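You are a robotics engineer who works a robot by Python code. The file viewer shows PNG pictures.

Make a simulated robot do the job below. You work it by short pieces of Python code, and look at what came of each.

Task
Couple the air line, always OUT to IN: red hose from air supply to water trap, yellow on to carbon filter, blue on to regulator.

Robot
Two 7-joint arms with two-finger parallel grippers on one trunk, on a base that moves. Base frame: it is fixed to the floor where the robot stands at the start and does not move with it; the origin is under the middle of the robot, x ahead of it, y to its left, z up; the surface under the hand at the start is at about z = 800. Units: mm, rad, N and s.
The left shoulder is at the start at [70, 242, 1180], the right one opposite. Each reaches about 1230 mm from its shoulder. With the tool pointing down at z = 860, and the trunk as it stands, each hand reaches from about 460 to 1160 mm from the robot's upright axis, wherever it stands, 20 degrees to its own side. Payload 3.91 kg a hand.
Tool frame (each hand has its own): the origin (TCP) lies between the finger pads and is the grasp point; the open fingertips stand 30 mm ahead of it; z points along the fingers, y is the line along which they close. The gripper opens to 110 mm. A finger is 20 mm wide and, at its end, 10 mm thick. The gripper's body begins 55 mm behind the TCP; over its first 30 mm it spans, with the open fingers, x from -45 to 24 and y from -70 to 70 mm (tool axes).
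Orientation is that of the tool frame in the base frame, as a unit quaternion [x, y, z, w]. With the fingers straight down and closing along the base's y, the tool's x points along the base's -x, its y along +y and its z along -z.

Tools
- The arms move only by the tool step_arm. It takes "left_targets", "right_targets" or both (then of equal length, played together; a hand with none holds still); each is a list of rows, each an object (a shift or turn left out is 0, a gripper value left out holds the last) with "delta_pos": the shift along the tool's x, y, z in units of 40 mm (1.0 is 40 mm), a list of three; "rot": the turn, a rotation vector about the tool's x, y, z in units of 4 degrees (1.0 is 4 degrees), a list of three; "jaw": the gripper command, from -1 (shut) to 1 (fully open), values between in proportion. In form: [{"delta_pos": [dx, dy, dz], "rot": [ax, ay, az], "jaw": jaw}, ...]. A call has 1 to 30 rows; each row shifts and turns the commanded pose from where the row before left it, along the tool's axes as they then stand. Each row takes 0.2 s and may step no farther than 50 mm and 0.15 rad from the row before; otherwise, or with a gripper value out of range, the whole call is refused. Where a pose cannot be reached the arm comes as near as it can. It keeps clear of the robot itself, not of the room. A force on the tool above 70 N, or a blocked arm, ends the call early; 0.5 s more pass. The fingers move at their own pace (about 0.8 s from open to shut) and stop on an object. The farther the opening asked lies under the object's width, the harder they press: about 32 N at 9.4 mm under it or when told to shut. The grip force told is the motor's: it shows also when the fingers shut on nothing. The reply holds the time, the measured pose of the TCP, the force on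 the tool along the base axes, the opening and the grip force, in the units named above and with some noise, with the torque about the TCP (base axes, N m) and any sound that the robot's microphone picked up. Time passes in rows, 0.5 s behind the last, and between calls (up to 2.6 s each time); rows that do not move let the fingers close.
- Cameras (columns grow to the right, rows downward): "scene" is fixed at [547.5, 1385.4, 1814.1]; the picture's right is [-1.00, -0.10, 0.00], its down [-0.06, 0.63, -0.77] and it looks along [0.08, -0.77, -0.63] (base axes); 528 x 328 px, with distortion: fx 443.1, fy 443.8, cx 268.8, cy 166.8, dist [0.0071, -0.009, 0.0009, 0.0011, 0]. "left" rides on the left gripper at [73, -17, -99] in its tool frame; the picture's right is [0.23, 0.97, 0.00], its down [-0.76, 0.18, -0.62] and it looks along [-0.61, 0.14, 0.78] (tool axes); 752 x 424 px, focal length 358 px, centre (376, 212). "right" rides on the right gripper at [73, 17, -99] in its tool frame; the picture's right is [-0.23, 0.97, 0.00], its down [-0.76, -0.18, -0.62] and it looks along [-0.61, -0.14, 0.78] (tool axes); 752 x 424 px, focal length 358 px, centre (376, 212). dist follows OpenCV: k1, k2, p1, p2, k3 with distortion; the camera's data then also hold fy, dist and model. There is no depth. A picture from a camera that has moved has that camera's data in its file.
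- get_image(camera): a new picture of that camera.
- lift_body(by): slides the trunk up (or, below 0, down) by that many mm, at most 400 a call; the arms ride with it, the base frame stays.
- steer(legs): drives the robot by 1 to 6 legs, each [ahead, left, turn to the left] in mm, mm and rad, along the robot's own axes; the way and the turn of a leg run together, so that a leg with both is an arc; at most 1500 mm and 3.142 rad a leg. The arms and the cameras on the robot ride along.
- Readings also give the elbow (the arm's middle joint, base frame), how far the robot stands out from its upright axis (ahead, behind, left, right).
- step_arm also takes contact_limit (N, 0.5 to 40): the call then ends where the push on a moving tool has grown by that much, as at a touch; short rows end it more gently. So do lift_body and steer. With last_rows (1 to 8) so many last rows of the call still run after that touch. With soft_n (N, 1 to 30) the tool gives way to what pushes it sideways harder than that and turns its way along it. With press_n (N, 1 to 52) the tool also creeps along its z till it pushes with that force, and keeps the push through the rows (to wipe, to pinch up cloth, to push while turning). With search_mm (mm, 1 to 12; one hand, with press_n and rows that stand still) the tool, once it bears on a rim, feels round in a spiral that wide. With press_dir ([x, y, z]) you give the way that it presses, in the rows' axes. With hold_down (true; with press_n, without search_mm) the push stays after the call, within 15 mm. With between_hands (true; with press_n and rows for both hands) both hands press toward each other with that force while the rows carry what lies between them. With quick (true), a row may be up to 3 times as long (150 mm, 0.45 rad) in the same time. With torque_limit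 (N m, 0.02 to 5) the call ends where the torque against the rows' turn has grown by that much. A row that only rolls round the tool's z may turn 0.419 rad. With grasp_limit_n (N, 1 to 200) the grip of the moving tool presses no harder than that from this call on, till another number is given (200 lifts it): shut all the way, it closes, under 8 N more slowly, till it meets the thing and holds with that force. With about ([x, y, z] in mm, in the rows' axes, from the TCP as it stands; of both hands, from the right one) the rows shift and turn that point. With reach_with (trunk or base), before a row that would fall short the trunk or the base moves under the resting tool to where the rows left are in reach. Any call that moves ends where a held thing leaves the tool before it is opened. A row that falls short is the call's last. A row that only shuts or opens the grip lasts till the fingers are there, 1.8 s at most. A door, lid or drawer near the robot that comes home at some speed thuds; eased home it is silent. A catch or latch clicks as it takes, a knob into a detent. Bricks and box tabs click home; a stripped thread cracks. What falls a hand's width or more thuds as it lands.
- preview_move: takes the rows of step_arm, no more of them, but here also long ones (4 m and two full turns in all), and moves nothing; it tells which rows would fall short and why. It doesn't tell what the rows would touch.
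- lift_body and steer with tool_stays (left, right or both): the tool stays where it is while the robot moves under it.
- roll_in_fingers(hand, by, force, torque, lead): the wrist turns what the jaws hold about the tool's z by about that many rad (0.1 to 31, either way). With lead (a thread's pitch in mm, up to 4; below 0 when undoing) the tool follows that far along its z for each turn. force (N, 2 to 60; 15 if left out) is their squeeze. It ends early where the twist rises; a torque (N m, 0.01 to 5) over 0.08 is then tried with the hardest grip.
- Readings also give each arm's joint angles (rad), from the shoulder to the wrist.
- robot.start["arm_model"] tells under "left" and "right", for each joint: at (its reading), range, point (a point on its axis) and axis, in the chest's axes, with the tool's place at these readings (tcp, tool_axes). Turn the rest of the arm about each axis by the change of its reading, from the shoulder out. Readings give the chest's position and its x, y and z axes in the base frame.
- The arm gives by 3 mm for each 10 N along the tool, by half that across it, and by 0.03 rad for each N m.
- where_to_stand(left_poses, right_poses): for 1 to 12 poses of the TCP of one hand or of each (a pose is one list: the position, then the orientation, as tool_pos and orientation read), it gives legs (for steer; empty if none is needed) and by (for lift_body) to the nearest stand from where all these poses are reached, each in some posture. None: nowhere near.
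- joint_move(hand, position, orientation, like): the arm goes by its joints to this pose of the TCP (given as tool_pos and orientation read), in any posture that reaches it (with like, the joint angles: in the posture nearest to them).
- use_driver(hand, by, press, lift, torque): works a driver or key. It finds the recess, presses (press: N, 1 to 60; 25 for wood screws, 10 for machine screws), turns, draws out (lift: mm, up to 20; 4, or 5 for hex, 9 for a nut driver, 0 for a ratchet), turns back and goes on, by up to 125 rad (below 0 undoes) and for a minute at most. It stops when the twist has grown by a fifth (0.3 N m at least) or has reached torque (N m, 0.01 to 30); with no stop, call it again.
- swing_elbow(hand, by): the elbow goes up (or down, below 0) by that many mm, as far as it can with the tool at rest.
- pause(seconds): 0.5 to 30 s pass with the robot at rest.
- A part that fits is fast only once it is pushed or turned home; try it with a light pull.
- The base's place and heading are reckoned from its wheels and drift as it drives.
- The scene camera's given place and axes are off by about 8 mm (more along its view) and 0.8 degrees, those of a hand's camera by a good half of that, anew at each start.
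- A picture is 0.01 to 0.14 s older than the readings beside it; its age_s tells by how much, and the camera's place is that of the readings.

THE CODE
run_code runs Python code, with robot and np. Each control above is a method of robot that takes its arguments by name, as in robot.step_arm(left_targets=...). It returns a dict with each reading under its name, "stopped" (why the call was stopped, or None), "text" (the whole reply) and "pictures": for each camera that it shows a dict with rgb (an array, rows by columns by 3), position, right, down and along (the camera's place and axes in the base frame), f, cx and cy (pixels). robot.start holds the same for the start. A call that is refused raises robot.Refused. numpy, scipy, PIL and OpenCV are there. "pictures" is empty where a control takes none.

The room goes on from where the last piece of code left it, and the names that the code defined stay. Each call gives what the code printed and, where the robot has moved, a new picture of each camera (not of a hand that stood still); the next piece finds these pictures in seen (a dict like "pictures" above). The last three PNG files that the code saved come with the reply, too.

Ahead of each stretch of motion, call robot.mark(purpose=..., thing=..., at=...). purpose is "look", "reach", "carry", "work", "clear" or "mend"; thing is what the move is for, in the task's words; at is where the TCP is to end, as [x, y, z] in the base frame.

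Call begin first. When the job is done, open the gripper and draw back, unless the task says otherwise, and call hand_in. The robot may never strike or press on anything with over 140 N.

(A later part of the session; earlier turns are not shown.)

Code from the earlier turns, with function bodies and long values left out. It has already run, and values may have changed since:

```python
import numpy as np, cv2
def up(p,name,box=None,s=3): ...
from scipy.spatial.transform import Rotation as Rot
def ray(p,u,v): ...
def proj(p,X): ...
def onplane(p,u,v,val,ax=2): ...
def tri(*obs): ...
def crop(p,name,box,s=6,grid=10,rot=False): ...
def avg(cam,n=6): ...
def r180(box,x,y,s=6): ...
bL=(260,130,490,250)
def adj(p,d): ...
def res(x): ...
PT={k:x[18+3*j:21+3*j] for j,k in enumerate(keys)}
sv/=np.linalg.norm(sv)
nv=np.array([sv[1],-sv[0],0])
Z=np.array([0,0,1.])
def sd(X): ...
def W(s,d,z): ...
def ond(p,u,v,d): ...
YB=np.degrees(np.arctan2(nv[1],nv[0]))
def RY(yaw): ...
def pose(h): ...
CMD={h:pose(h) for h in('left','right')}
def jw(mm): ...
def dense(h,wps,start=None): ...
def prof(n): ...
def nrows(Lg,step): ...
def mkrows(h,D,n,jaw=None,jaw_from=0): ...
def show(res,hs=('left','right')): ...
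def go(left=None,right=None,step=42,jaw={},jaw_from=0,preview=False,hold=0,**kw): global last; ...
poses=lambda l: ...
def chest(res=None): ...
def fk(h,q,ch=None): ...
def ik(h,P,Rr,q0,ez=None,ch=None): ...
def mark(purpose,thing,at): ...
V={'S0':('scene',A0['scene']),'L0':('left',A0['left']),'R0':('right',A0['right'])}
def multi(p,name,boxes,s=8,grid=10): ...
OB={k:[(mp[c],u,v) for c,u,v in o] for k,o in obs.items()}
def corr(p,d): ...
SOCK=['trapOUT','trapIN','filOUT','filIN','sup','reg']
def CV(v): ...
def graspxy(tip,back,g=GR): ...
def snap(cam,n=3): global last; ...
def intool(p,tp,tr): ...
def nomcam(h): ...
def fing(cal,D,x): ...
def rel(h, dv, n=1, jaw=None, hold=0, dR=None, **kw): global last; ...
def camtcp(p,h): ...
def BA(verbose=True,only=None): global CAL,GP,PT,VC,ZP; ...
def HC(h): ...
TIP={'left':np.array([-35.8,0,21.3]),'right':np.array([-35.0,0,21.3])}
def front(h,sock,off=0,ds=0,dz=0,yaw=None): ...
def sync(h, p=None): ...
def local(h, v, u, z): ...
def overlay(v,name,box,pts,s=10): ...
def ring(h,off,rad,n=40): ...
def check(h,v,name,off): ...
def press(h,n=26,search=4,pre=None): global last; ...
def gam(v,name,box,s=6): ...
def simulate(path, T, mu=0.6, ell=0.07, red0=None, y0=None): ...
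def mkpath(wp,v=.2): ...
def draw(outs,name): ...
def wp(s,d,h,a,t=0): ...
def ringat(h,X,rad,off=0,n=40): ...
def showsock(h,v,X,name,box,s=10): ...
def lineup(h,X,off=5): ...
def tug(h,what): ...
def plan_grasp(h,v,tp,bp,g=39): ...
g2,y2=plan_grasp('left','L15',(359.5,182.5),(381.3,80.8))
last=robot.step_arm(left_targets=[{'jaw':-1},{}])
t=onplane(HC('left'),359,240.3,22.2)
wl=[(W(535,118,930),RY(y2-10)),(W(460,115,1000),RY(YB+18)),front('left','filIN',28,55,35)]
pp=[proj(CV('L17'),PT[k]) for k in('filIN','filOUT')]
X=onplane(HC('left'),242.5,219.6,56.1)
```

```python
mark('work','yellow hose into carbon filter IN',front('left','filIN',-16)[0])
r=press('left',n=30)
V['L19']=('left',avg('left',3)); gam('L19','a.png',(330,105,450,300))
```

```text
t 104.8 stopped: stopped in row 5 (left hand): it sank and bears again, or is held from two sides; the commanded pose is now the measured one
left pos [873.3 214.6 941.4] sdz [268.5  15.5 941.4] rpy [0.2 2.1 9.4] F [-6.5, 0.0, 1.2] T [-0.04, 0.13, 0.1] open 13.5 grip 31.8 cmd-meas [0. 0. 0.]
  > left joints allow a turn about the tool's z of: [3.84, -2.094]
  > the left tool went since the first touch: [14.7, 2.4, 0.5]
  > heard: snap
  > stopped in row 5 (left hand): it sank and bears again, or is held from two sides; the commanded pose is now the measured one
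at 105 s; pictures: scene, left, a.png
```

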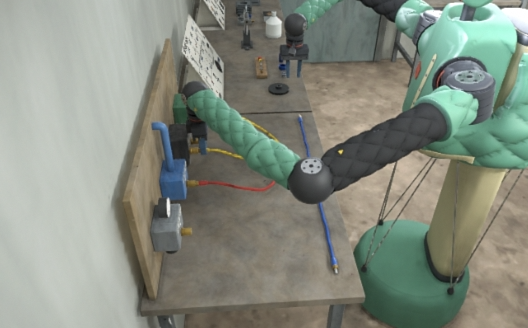

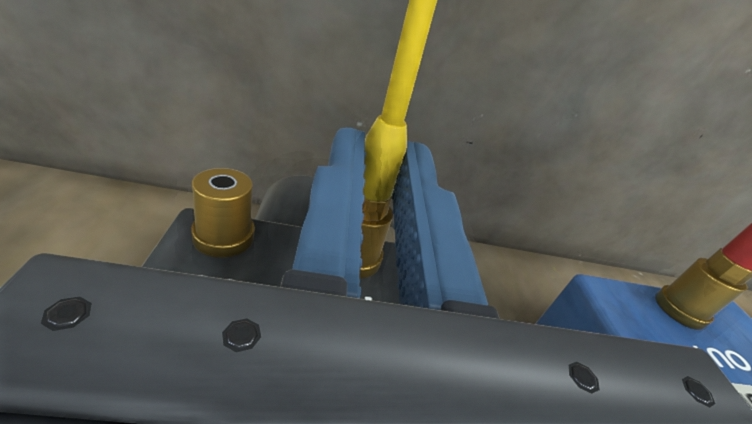

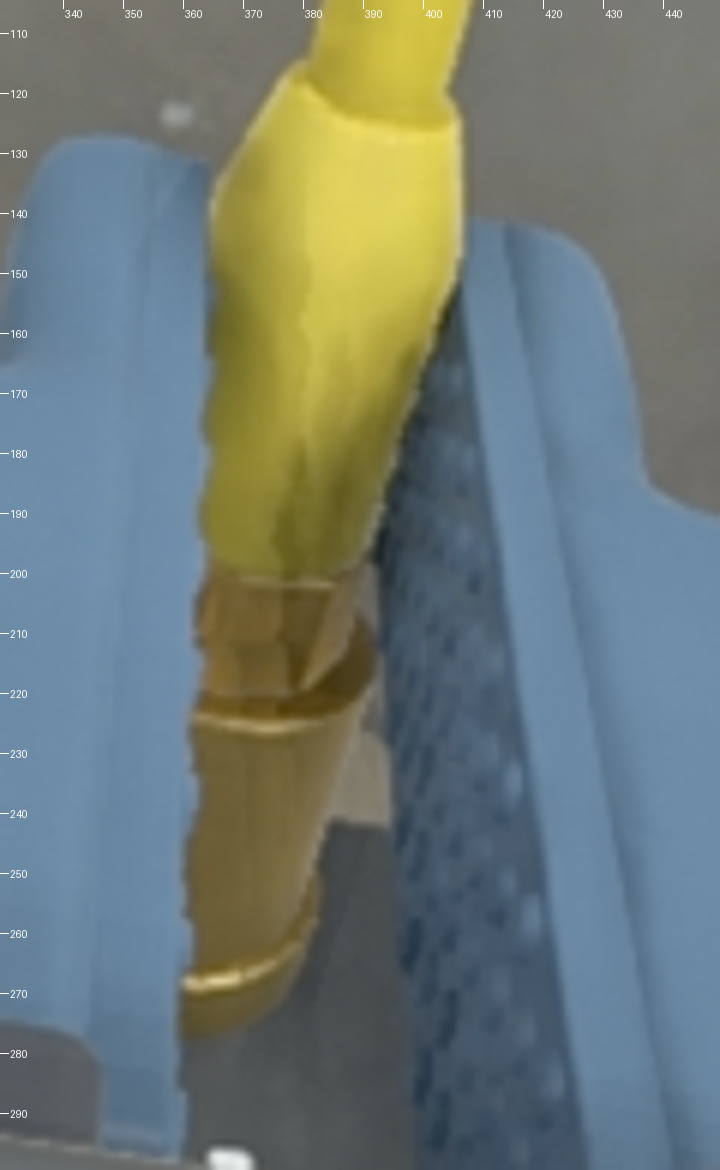

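```python
r=tug('left','yellow hose: light pull at carbon filter IN')
```

```text
t 106.2 stopped: stopped in row 4 (left hand): the force on the tool changed by as much as was asked; the commanded pose now lies on the row's line, as far along as the tool got
left pos [872.9 214.6 941. ] sdz [268.6  15.9 941. ] rpy [0.1 1.3 9.4] F [3.8, -0.3, -2.4] T [-0.02, -0.06, -0.03] open 13.5 grip 31.9 cmd-meas [0. 0. 0.]
  > left joints allow a turn about the tool's z of: [3.84, -2.094]
  > stopped in row 4 (left hand): the force on the tool changed by as much as was asked; the commanded pose now lies on the row's line, as far along as the tool got
at 106 s; pictures: scene
```

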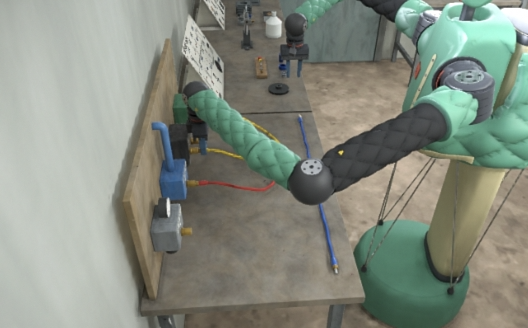

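```python
mark('clear','yellow hose',W(268,25,990))
last=robot.step_arm(left_targets=[{'jaw':jw(30)}]); CMD['left']=pose('left'); CMD['right']=pose('right')
V['L20']=('left',avg('left',3)); gam('L20','a.png',(330,105,450,300))
bl=W(725.5-40,390.5,878); br=W(-107.8+40,394.3,878)
wl=[(W(268,24,985),RY(YB)),(W(340,110,1015),RY(YB+15)),(W(600,330,985),RY(YB+75)),(bl+Z*40,RY(YB+90)),(bl,RY(YB+90))]
wr=[(br+Z*50,RY(YB-90)),(br,RY(YB-90))]
go(left=wl,right=wr,step=42,preview=True)
wl2=[(bl-Z*48,RY(YB+90)),(W(685,370,900),RY(YB+80)),(W(690,230,985),RY(YB+40)),front('left','reg',28,55,35),front('left','reg',-16)]
wr2=[(br-Z*48,RY(YB-90)),(W(-45,380,900),RY(YB-80)),(W(50,240,1000),RY(YB-40)),front('right','filOUT',28,-55,35),front('right','filOUT',-16)]
r=go(left=wl+wl2,right=wr+wr2,step=80,preview=True)
```

```text
19 every row is in reach
19 every row is in reach
at 107 s; pictures: scene, left, a.png
```

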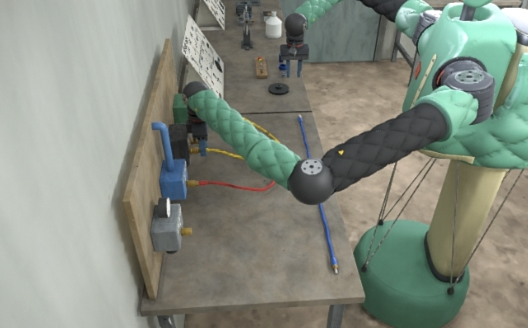

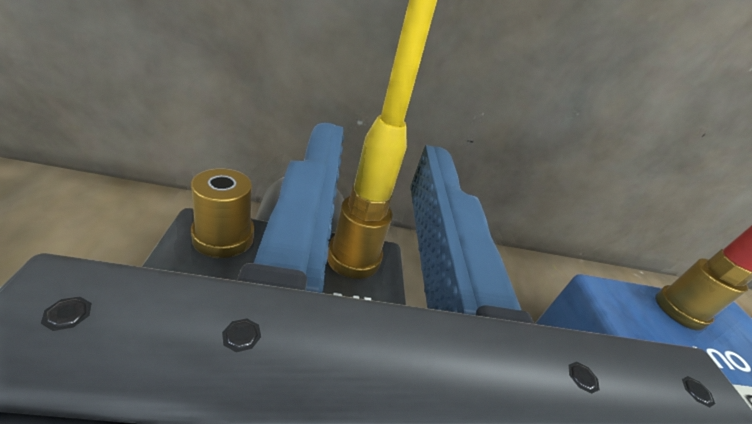

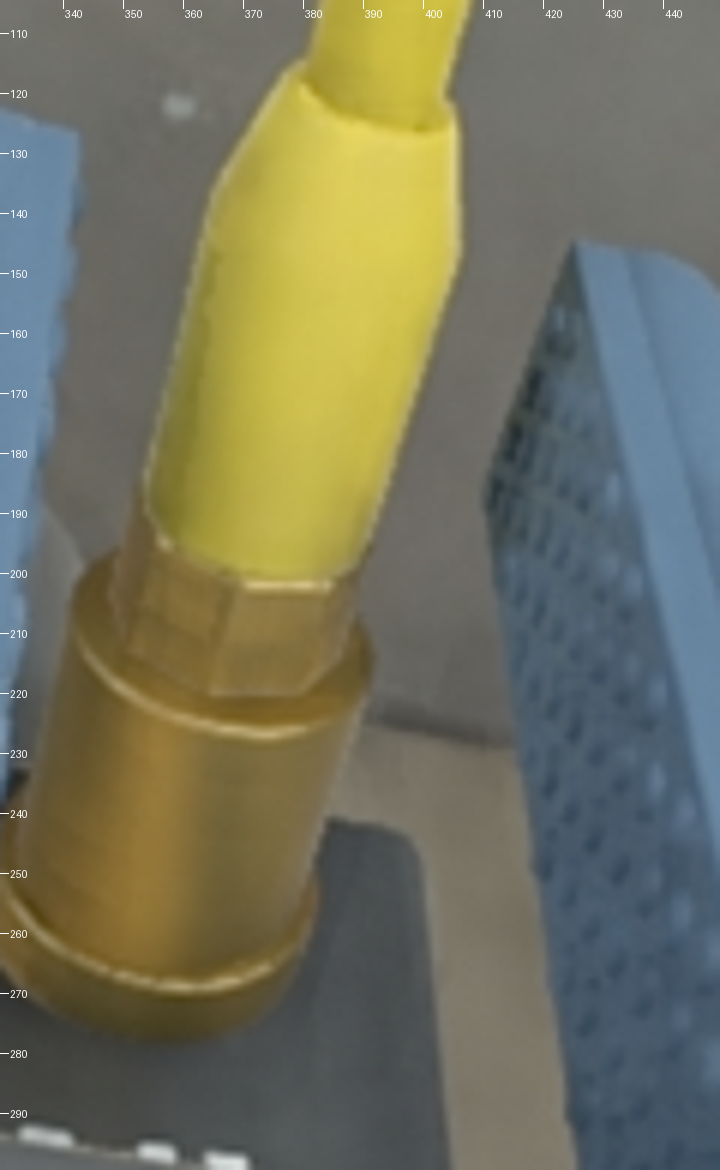

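```python
mark('reach','blue hose',bl-Z*48)
go(left=wl,right=wr,step=42,jaw={'left':jw(38),'right':jw(38)},jaw_from=4)
V['L21']=('left',avg('left',3)); V['R21']=('right',avg('right',3))
gam('L21','a.png',(320,50,450,230)); gam('R21','b.png',(320,50,450,230))
print(last['left_joint angles'],last['right_joint angles'])
```

```text
t 111.5 stopped: None
left pos [435.6 564.  878.4] sdz [685.3 389.6 878.4] rpy [ 0.2  0.5 99.2] F [-0.5, 0.6, 0.0] T [0.02, 0.0, 0.01] open 37.4 grip 0.0 cmd-meas [-0.9  0.1 -0.4]
right pos [ 554.4 -178.3  875.9] sdz [-66.4 394.8 875.9] rpy [  0.2  -0.  -80.6] F [-0.4, -0.2, 0.1] T [0.01, 0.0, -0.03] open 38.4 grip 0.0 cmd-meas [ 0.7 -1.3  2.1]
  > left joints allow a turn about the tool's z of: [5.236, -0.698]
  > right joints allow a turn about the tool's z of: [3.316, -2.618]
[1.147, 1.78, -1.463, 2.299, 1.429, -1.279, 2.274] [1.56, 0.93, -1.822, 2.297, -1.758, 1.379, -0.349]
at 112 s; pictures: scene, right, left, a.png, b.png
```

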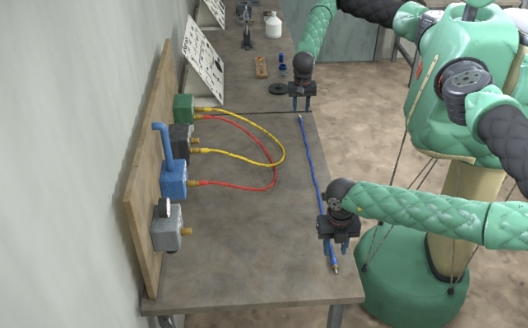

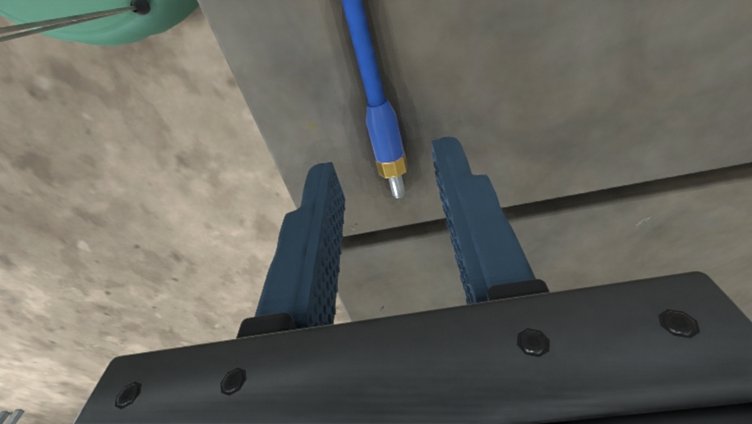

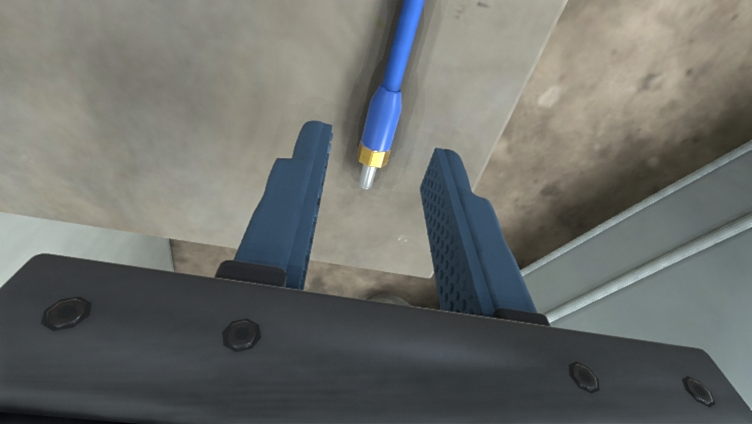

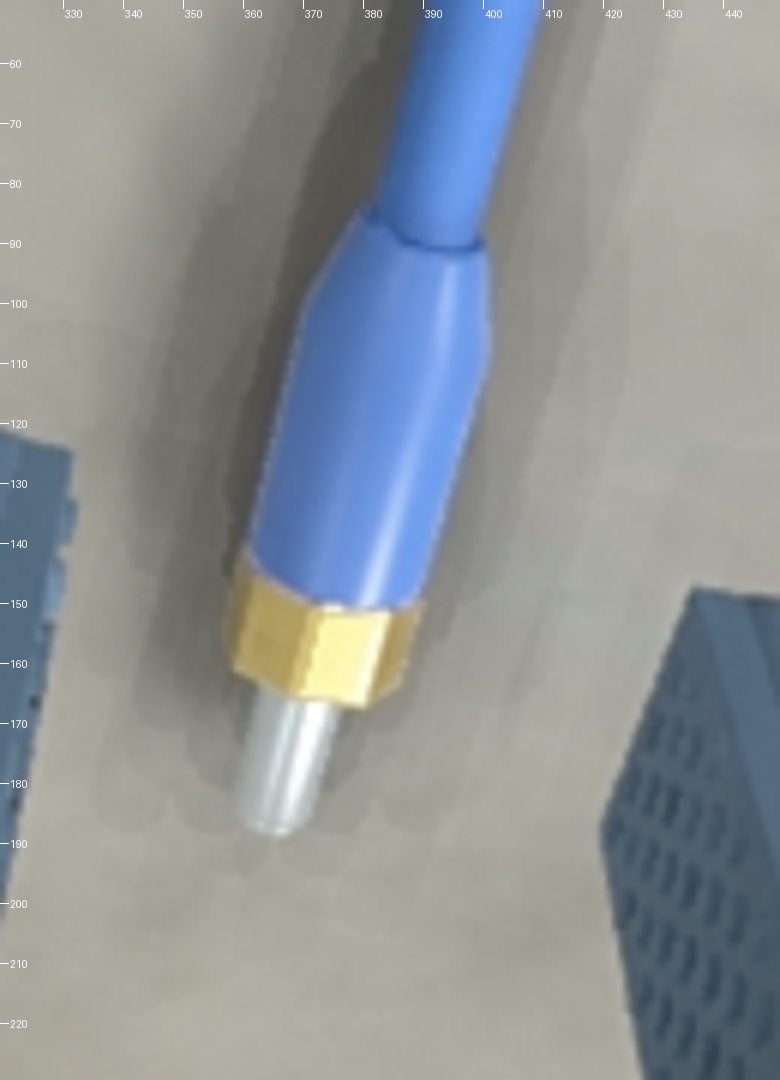

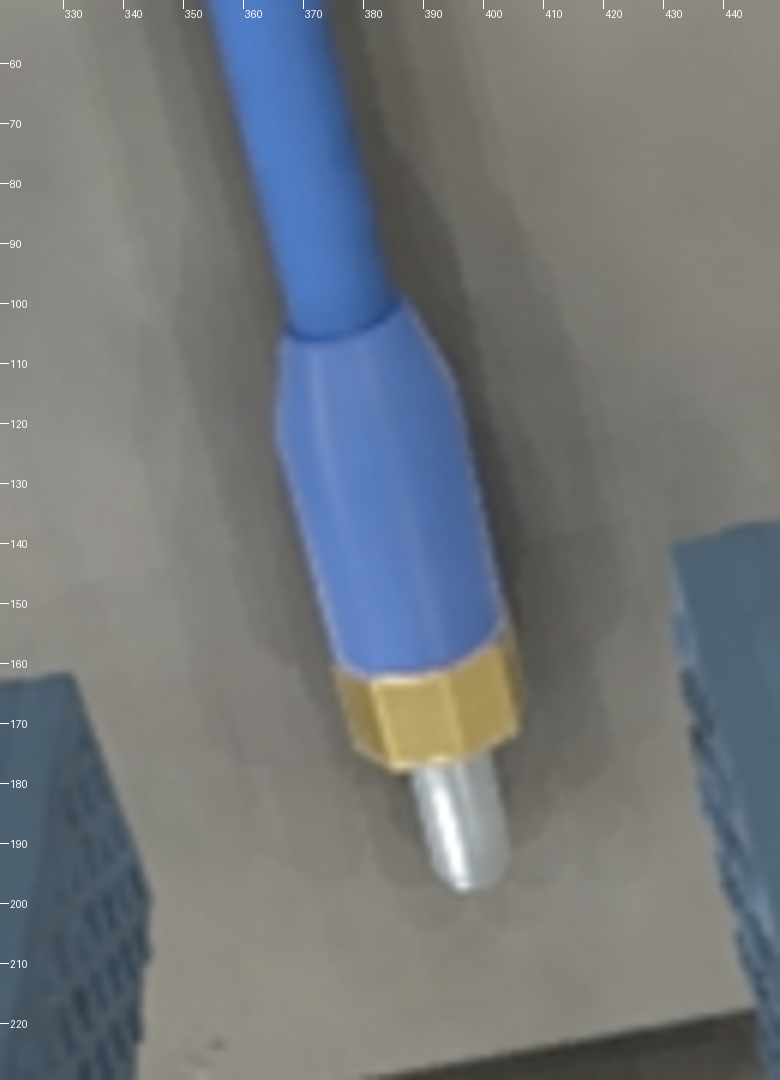

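```python
ga,ya=plan_grasp('left','L21',(365.3,185),(390,85.7),39.5)
gb,yb=plan_grasp('right','R21',(397.7,193.8),(376.5,101),40.5)
go(left=[([ga[0],ga[1],838],RY(ya))],right=[([gb[0],gb[1],838],RY(yb))],step=16)
zl,zr=pose('left')[0][2],pose('right')[0][2]
go(left=[([ga[0],ga[1],838-(zl/2+419-830)],RY(ya))],right=[([gb[0],gb[1],838-(zr/2+419-830)],RY(yb))],step=3.5,contact_limit=3)
last=robot.step_arm(left_targets=[{'jaw':-1},{}],right_targets=[{'jaw':-1},{}]); show(last)
V['L22']=('left',avg('left',3)); V['R22']=('right',avg('right',3)); gam('L22','a.png',(320,105,440,280)); gam('R22','b.png',(330,115,450,290))
print(camtcp(V['L22'][1],'left')[0].round(1),camtcp(V['R22'][1],'right')[0].round(1))
```

```text
left tcp [435.7 563.6 878.1] len 55.3 grip [432.8 564.6 807.8] yaw 99.9
right tcp [ 555.2 -178.2  875.8] len 55.0 grip [ 555.5 -178.9  807.8] yaw -81.2
t 113.4 stopped: None
left pos [431.7 564.9 837.6] sdz [686.8 393.3 837.6] rpy [ -0.1  -0.4 100. ] F [-0.8, -0.2, 0.5] T [0.0, 0.01, 0.0] open 37.4 grip 0.1 cmd-meas [ 1.1 -0.3  0.4]
right pos [ 555.2 -179.2  839.9] sdz [-67.5 394.1 839.9] rpy [  0.    0.  -81.1] F [-0.4, 0.7, -0.1] T [0.02, 0.01, -0.03] open 38.4 grip 0.1 cmd-meas [ 0.3  0.3 -1.9]
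  > left joints allow a turn about the tool's z of: [5.236, -0.698]
  > right joints allow a turn about the tool's z of: [3.316, -2.618]
t 114.5 stopped: None
left pos [432.2 566.6 829.3] sdz [688.4 392.5 829.3] rpy [ -0.   -0.3 100.1] F [0.2, -2.0, 0.8] T [-0.05, 0.06, 0.03] open 37.4 grip 0.1 cmd-meas [ 0.6 -2.   0.9]
right pos [ 555.9 -178.5  831.8] sdz [-66.9 393.3 831.8] rpy [  0.    0.  -81.1] F [0.7, 0.2, 0.6] T [0.0, -0.01, -0.02] open 38.4 grip 0.0 cmd-meas [-0.4 -0.4 -2.8]
  > left joints allow a turn about the tool's z of: [5.236, -0.698]
  > right joints allow a turn about the tool's z of: [3.316, -2.618]
t 115.9 stopped: None
left pos [432.  566.6 829.2] sdz [688.4 392.7 829.2] rpy [ -0.   -0.3 100.2] F [-0.6, 0.5, 1.7] T [-0.03, 0.0, -0.01] open 13.4 grip 31.4 cmd-meas [ 0.8 -2.   1. ]
right pos [ 555.7 -178.2  831.6] sdz [-66.6 393.5 831.6] rpy [ -0.1  -0.1 -81.1] F [1.1, 0.0, -0.6] T [0.0, -0.03, 0.01] open 13.8 grip 32.2 cmd-meas [-0.2 -0.7 -2.6]
  > left joints allow a turn about the tool's z of: [5.236, -0.698]
  > right joints allow a turn about the tool's z of: [3.316, -2.618]
[432.  564.5 828.3] [ 554.7 -176.1  830.6]
at 116 s; pictures: scene, right, left, a.png, b.png
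```

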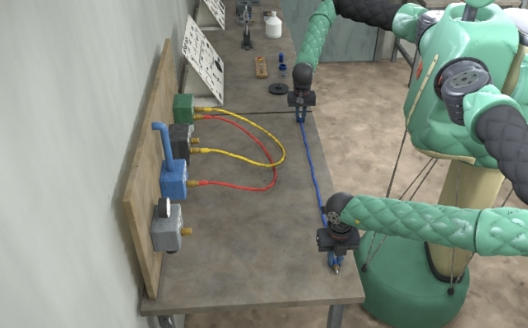

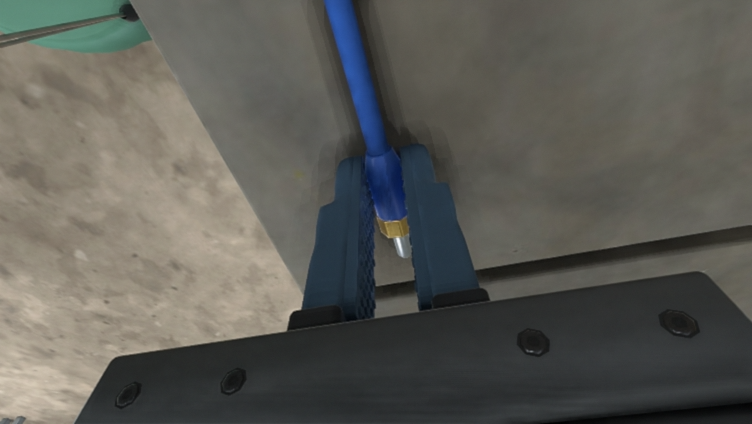

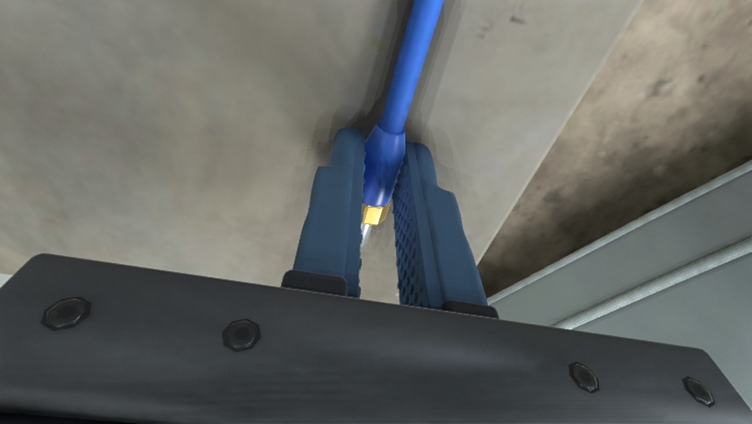

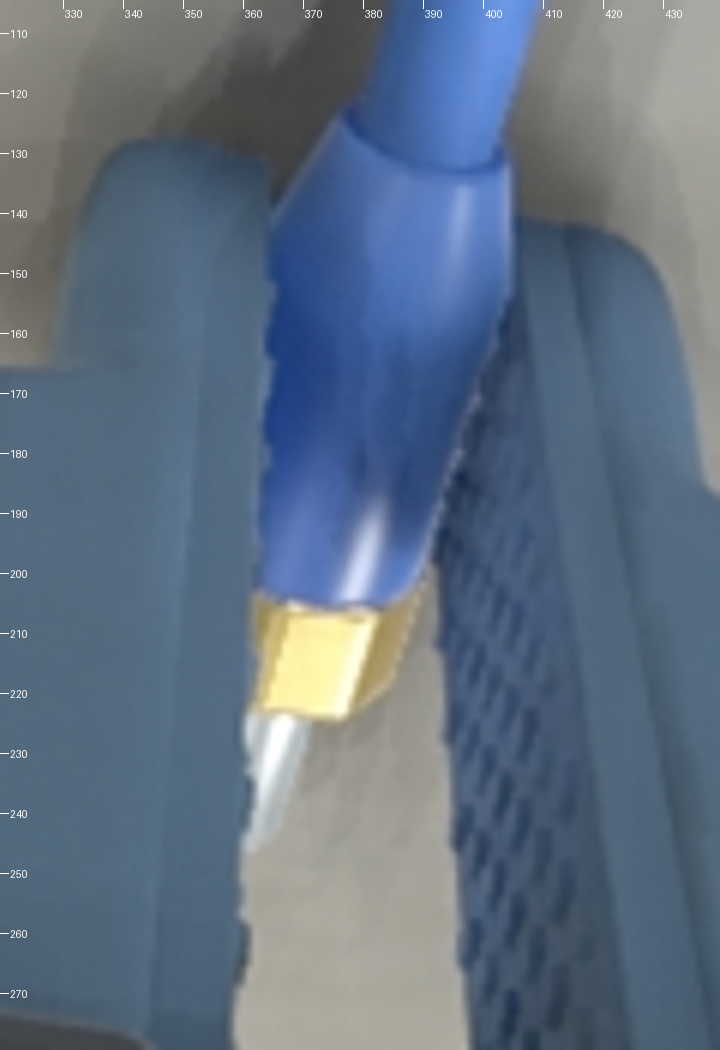

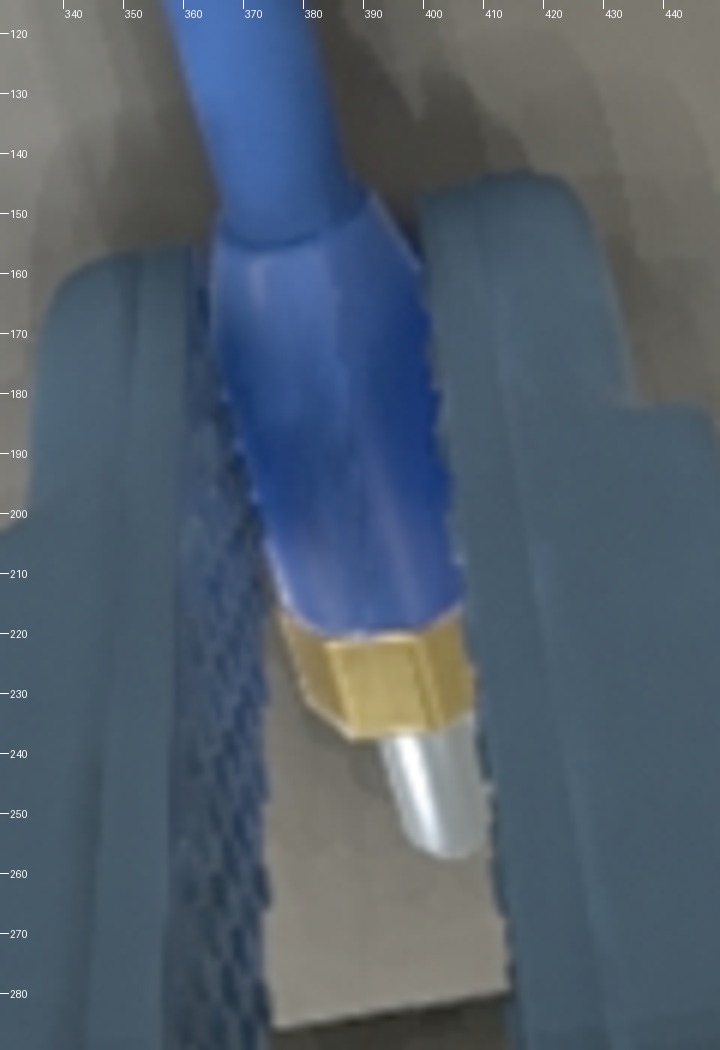

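```python
for h,t,b,z in(('left',(357.5,240.5),(390.3,125.7),21.3),('right',(404.5,252.5),(378.5,149.5),23.2)):
    a=onplane(HC(h),*t,z); print(h,a.round(1),onplane(HC(h),*b,z).round(1)); TIP[h]=np.array([a[0],0,z])
CMD['left']=(np.array([432.2,565.3,829.1]),CMD['left'][1]); CMD['right']=(np.array([555.3,-177.6,830.8]),CMD['right'][1])
wl2=[(W(680,375,895),RY(YB+80)),(W(680,230,1000),RY(YB+40)),front('left','reg',28,55,35)]
wr2=[(W(-50,380,895),RY(YB-80)),(W(55,235,1020),RY(YB-40)),front('right','filOUT',28,-55,35)]
mark('carry','blue hose',front('right','filOUT',5)[0])
go(left=wl2,right=wr2,step=32)
V['L23']=('left',avg('left',3)); V['R23']=('right',avg('right',3))
a=proj(CV('L23'),PT['reg']); b=proj(CV('R23'),PT['filOUT']); print(a,b)
bx=lambda p:(int(p[0])-28,int(p[1])-22,int(p[0])+32,int(p[1])+58)
multi(V['L23'][1],'a.png',[bx(a),(350,195,400,255)],10); multi(V['R23'][1],'b.png',[bx(b),(370,205,420,265)],10)
print(sd(camtcp(V['L23'][1],'left')[0]).round(1),sd(camtcp(V['R23'][1],'right')[0]).round(1),sd(CMD['left'][0]).round(1),sd(CMD['right'][0]).round(1))
```

```text
left [-37.7  -0.3  21.3] [17.  -0.2 21.3]
right [-42.6  -0.   23.2] [13.   0.4 23.2]
t 120.2 stopped: None
left pos [758.8 629.6 974.5] sdz [696.7  60.  974.5] rpy [ 0.   0.1 10.1] F [0.6, 0.4, -0.2] T [0.0, 0.02, 0.01] open 13.4 grip 31.5 cmd-meas [-0.1 -2.  -0.9]
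right pos [841.9  97.6 974.6] sdz [158.3  65.7 974.6] rpy [-0.2  0.2  9.5] F [0.8, 0.4, -0.6] T [0.03, 0.0, 0.0] open 13.8 grip 32.4 cmd-meas [ 0.2 -1.2  1. ]
  > left joints allow a turn about the tool's z of: [3.491, -2.443]
  > right joints allow a turn about the tool's z of: [5.236, -0.698]
[243.19712129 214.04342092] [501.0772301  228.63131233]
[696.6  59.8 972.8] [159.3  65.3 974.4] [694.8  60.4 973.6] [157.1  65.7 975.6]
at 120 s; pictures: scene, right, left, a.png, b.png
```

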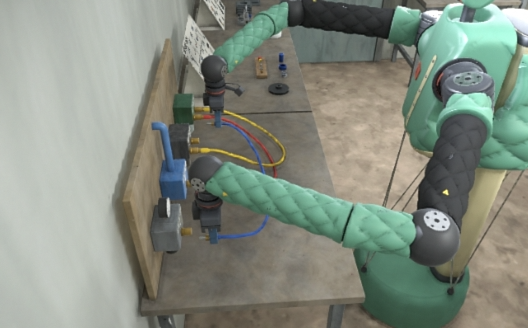

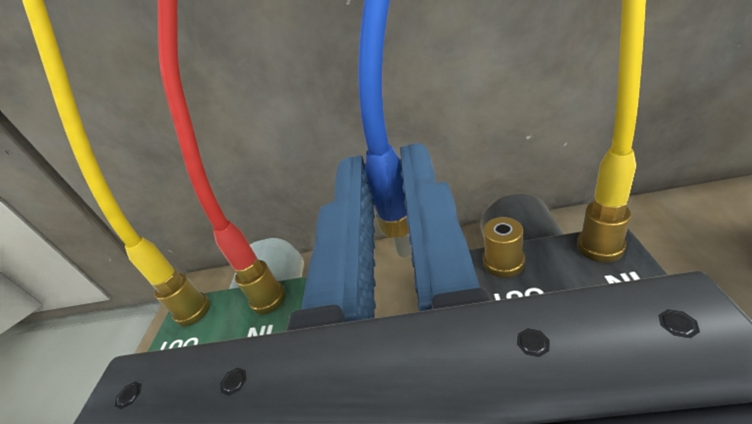

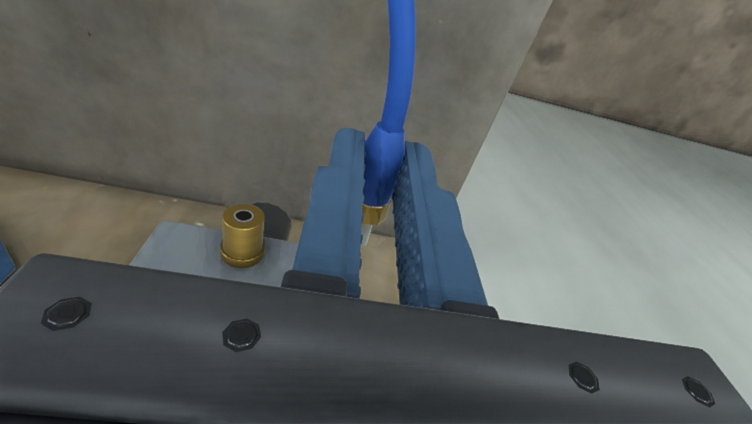

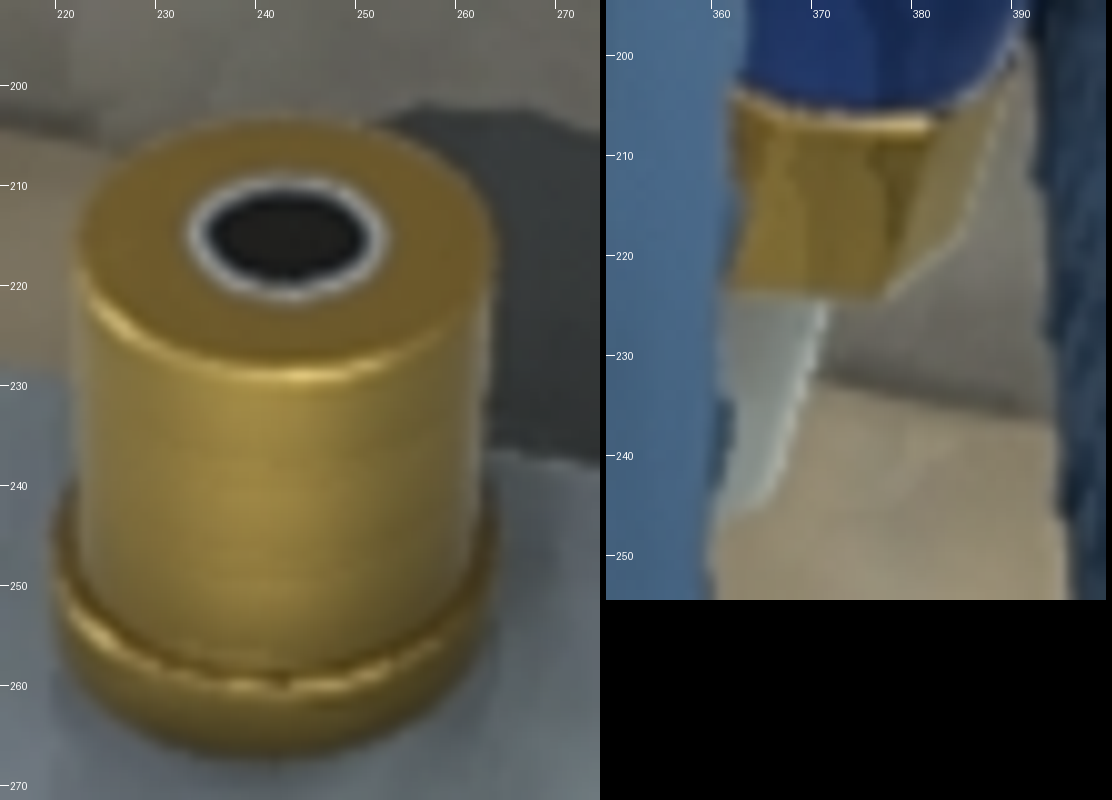

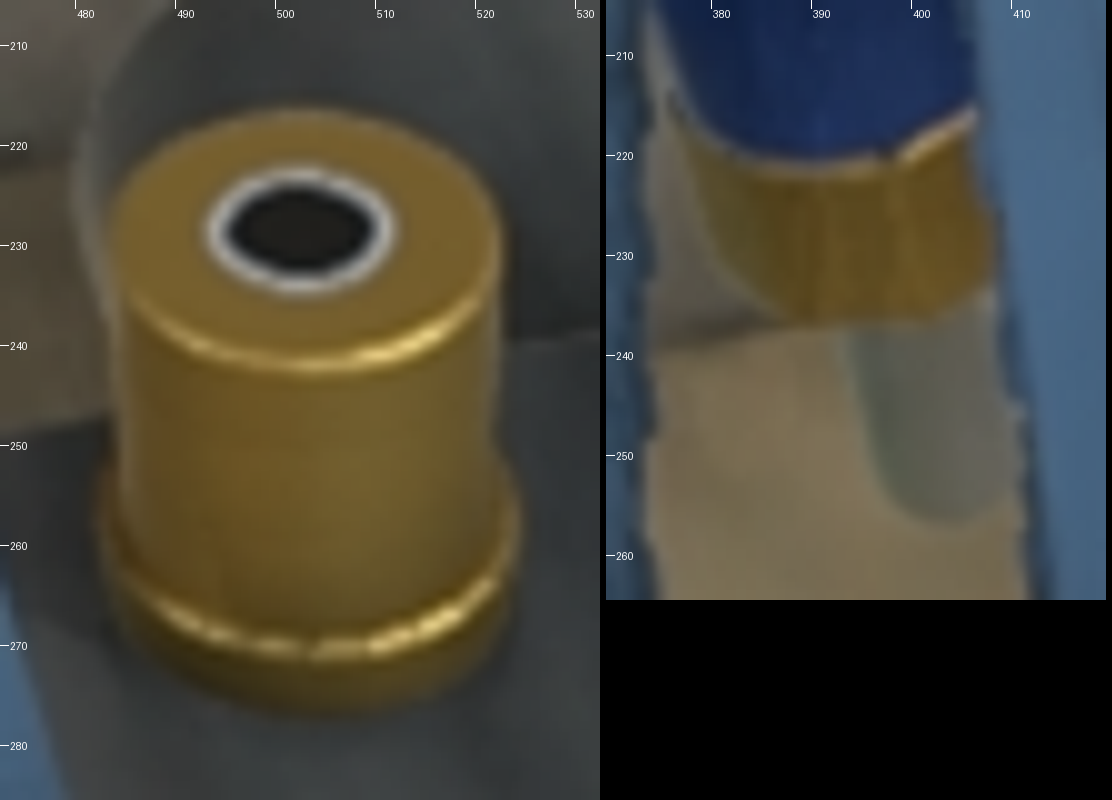

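```python
ws={}
for h,v,u in(('left','L23',(243.3,215.1)),('right','R23',(502.5,228.4))):
    ct,cr=camtcp(V[v][1],h); p=(pose(h)[0]+ct)/2; r=pose(h)[1]
    X=onplane(HC(h),*u,p[2]-917.5); Xw=p+r.apply(X); print(h,X.round(1),sd(Xw).round(1))
    CMD[h]=(p,r); sg=1 if h=='left' else -1
    ws[h]=[front(h,Xw,19,sg*13,8),front(h,Xw,6)]
go(left=ws['left'],right=ws['right'],step=18)
V['L24']=('left',avg('left',3)); V['R24']=('right',avg('right',3)); check('left','L24','a.png',6); check('right','R24','b.png',6)
```

```text
left [-65.9 -57.6  56.1] [639.8  -6.6 917.4]
right [-71.   53.7  57. ] [212.3  -5.2 917. ]
t 121.8 stopped: None
left pos [790.1 575.6 939.6] sdz [638.3  38.  939.6] rpy [ 0.3 -0.4  9.1] F [0.6, -1.1, -1.1] T [-0.04, -0.01, 0.0] open 13.4 grip 32.1 cmd-meas [ 0.7  1.7 -0.9]
right pos [856.8 150.5 940.7] sdz [208.   42.3 940.7] rpy [ 0.2 -0.2  9.5] F [0.1, -0.2, 0.0] T [-0.01, -0.01, -0.01] open 13.8 grip 31.9 cmd-meas [-1.8  4.  -0.5]
  > left joints allow a turn about the tool's z of: [3.491, -2.443]
  > right joints allow a turn about the tool's z of: [5.236, -0.698]
left cam tcp [636.   37.8 937.8] cmd [639.8  37.1 938.7]
right cam tcp [211.1  41.9 940.9] cmd [212.3  43.4 940.2]
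at 122 s; pictures: scene, right, left, a.png, b.png
```

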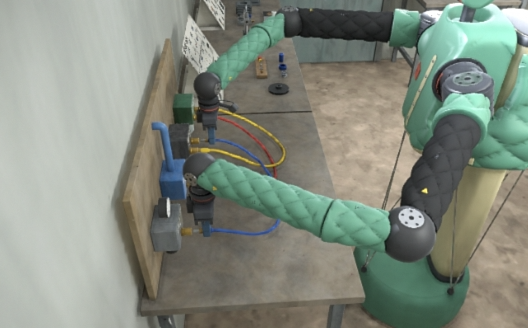

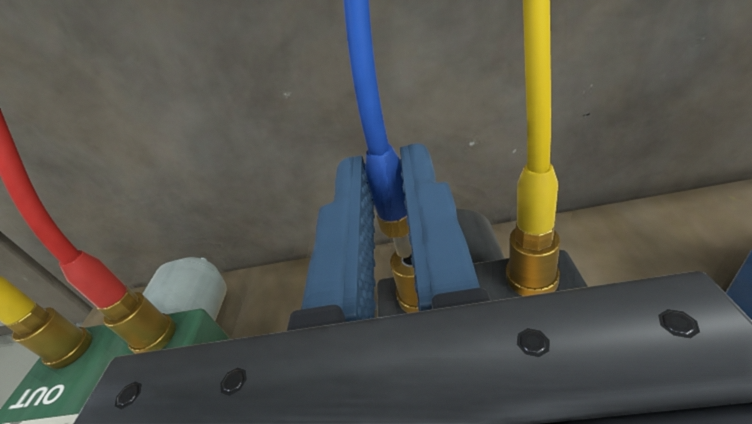

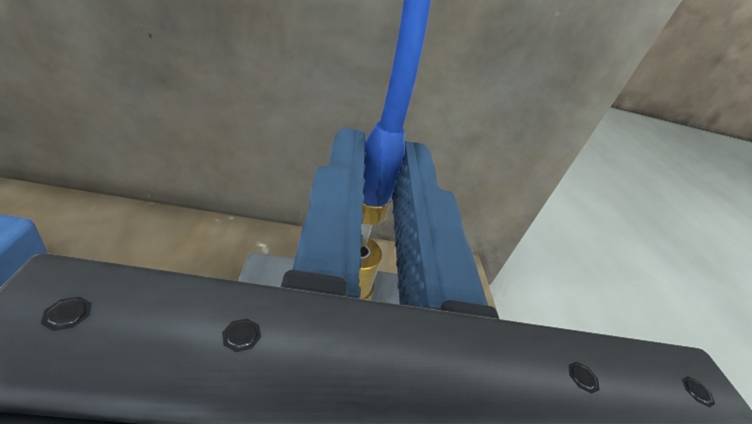

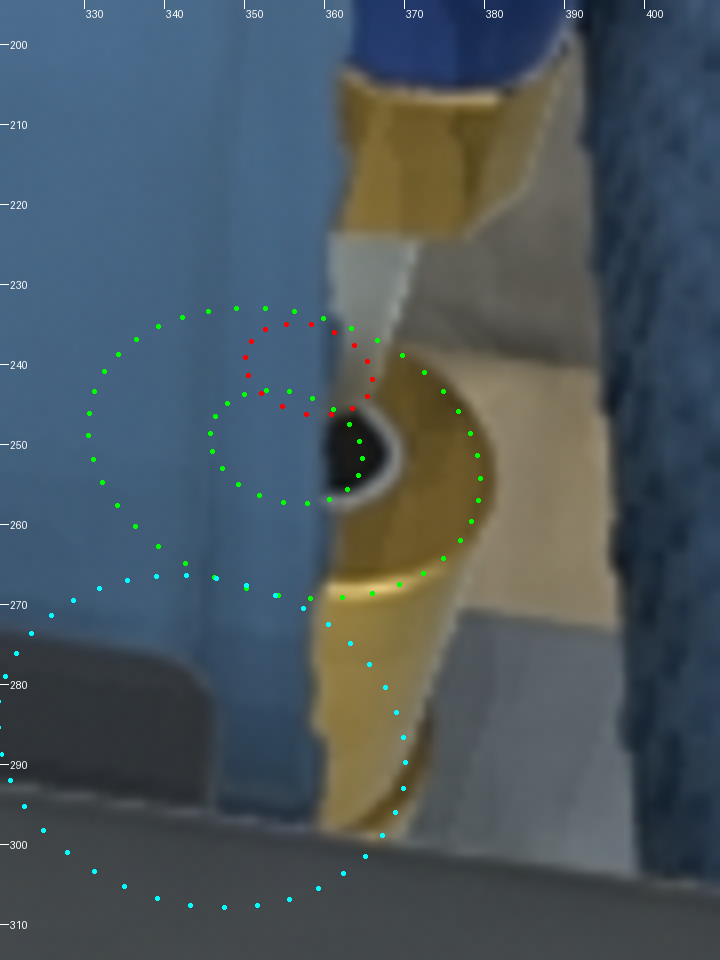

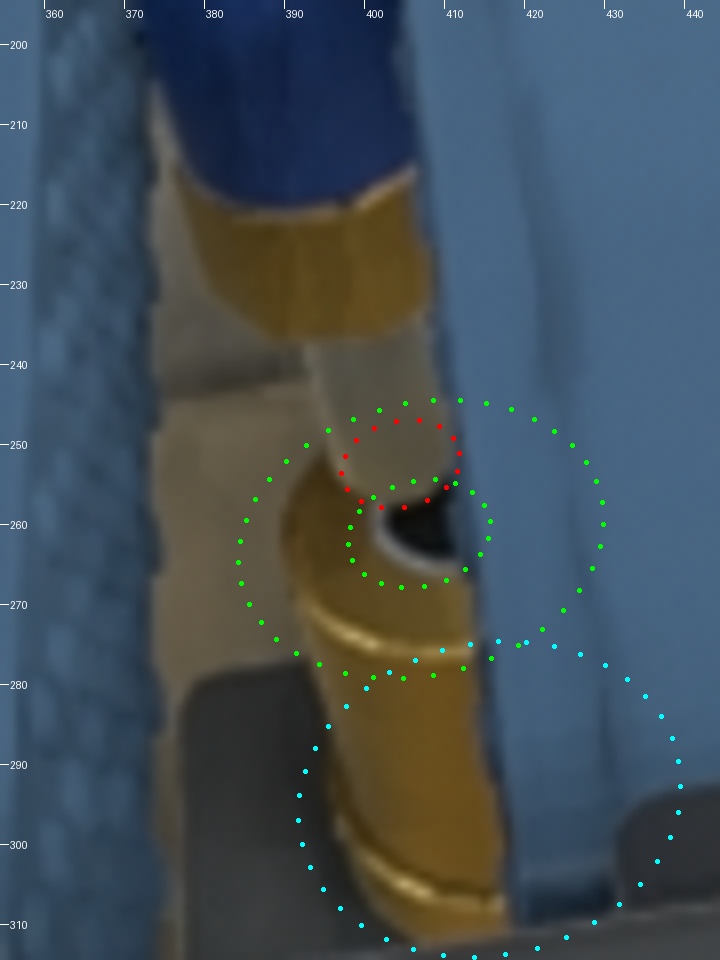

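```python
print(onplane(HC('right'),412,257.7,23.2).round(1))
mark('work','blue hose into carbon filter OUT',front('right','filOUT',-16)[0])
r=press('right',n=31,pre=sv*2.7+nv*1)
V['R25']=('right',avg('right',3)); gam('R25','a.png',(335,105,445,300))
```

```text
[-46.9   2.8  23.2]
t 122.2 stopped: None
right pos [856.3 154.5 940.5] sdz [212.1  42.1 940.5] rpy [ 0.2 -0.1  9.5] F [0.5, -0.2, -0.3] T [0.01, -0.04, 0.03] open 13.8 grip 32.0 cmd-meas [-0.7  2.9 -0.3]
  > right joints allow a turn about the tool's z of: [5.236, -0.698]
t 128.3 stopped: stopped in row 5 (right hand): it sank and bears again, or is held from two sides; the commanded pose is now the measured one
right pos [884.3 158.7 941.6] sdz [211.6  13.8 941.6] rpy [-0.2  1.6  9.6] F [-3.6, -0.8, 1.3] T [-0.05, 0.06, -0.01] open 13.8 grip 32.3 cmd-meas [0. 0. 0.]
  > right joints allow a turn about the tool's z of: [5.236, -0.698]
  > the right tool went since the first touch: [17.7, 2.5, 0.4]
  > heard: snap
  > stopped in row 5 (right hand): it sank and bears again, or is held from two sides; the commanded pose is now the measured one
at 128 s; pictures: scene, right, a.png
```

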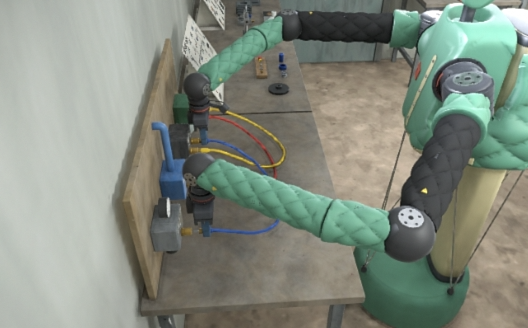

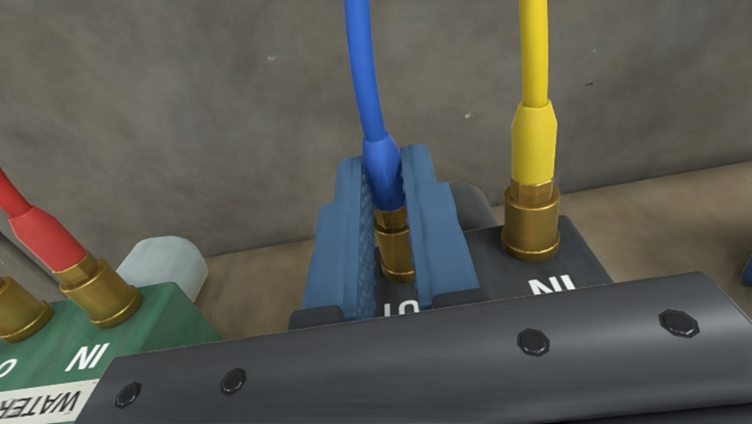

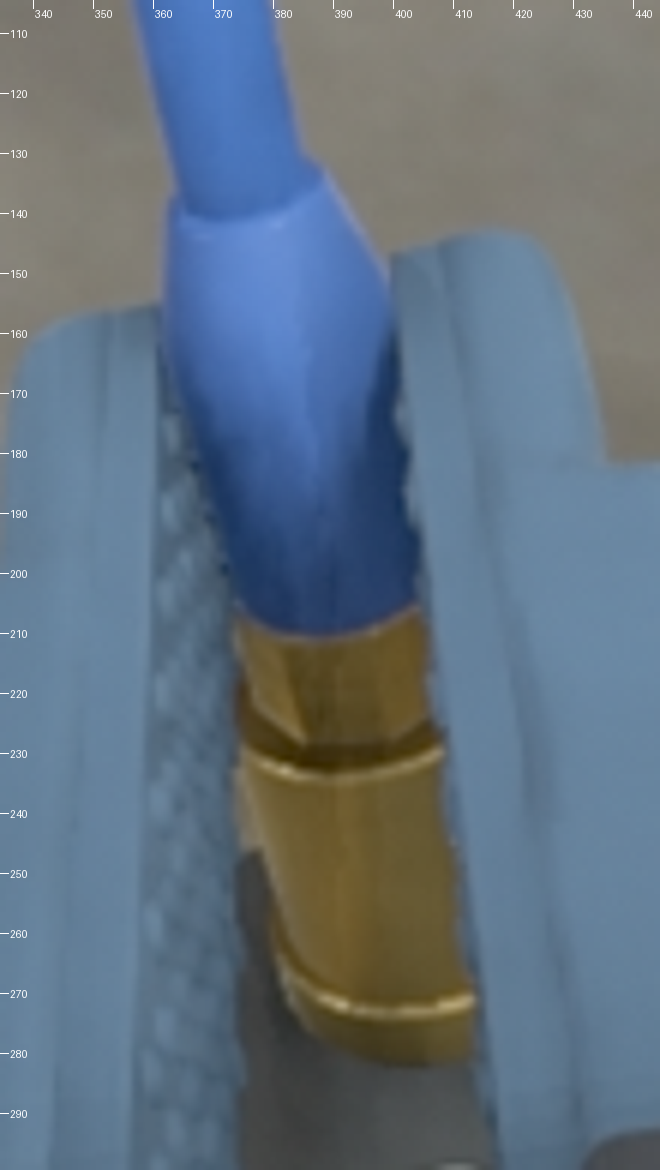

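```python
r=tug('right','blue hose: light pull at carbon filter OUT')
gx,e=tri((CV('L0'),*r180(bL,293,170)),(CV('S0'),167.3,206.7)); print('gauge face',sd(gx).round(0),e)
V['L25']=('left',avg('left',3)); check('left','L25','a.png',6)
```

```text
t 129.7 stopped: stopped in row 4 (right hand): the force on the tool changed by as much as was asked; the commanded pose now lies on the row's line, as far along as the tool got
right pos [884.  158.4 941.3] sdz [211.3  14.2 941.3] rpy [0.1 1.  9.9] F [4.7, 2.3, -1.6] T [0.03, -0.05, 0.03] open 13.7 grip 32.3 cmd-meas [0. 0. 0.]
  > right joints allow a turn about the tool's z of: [5.236, -0.698]
  > stopped in row 4 (right hand): the force on the tool changed by as much as was asked; the commanded pose now lies on the row's line, as far along as the tool got
gauge face [ 639.  -57. 1011.] [0.1486502778890107, 0.1486502778889037]
left cam tcp [637.8  38.6 937.7] cmd [639.8  37.1 938.7]
at 130 s; pictures: scene, a.png
```

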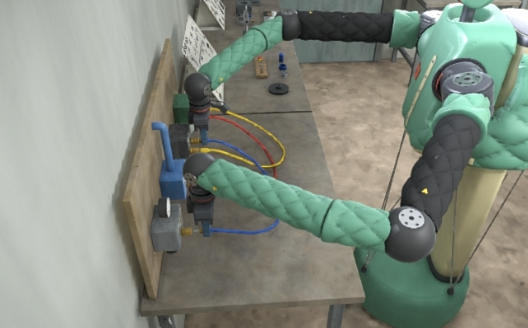

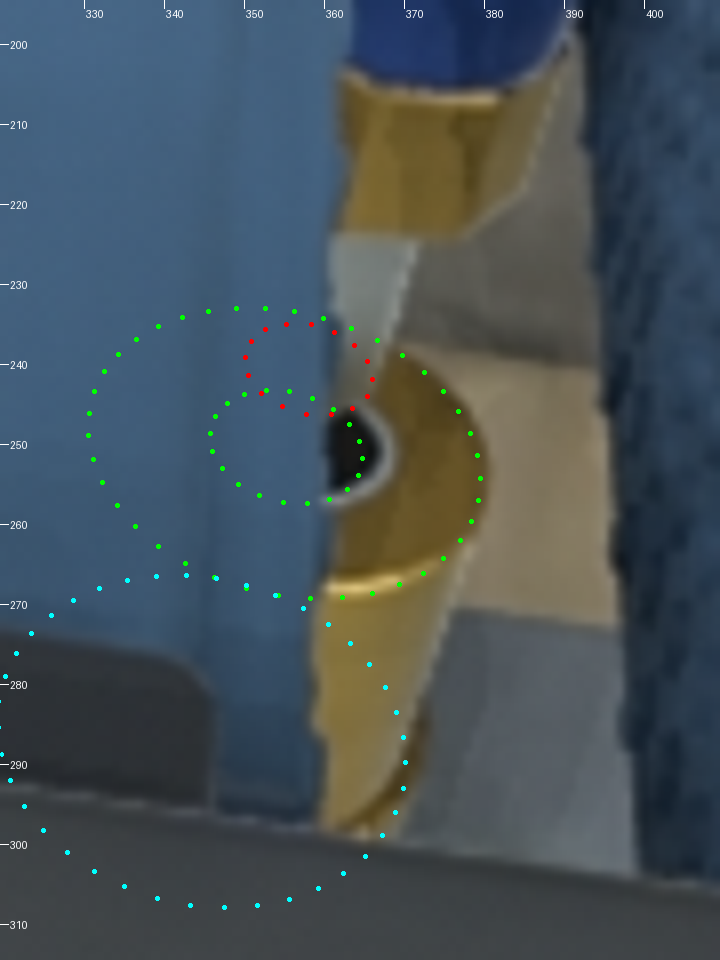

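```python
mark('work','blue hose into regulator IN',front('left','reg',-16)[0])
r=press('left',n=30)
V['L26']=('left',avg('left',3)); gam('L26','a.png',(330,105,450,300))
```

```text
t 136.8 stopped: stopped in row 5 (left hand): it sank and bears again, or is held from two sides; the commanded pose is now the measured one
left pos [813.8 580.  940.3] sdz [638.7  13.9 940.3] rpy [0.5 1.8 9.3] F [-4.3, 2.2, 1.9] T [0.05, 0.05, 0.1] open 13.4 grip 31.9 cmd-meas [0. 0. 0.]
  > left joints allow a turn about the tool's z of: [3.491, -2.443]
  > the left tool went since the first touch: [14.7, 2.6, 0.7]
  > heard: snap
  > stopped in row 5 (left hand): it sank and bears again, or is held from two sides; the commanded pose is now the measured one
at 137 s; pictures: scene, left, a.png
```

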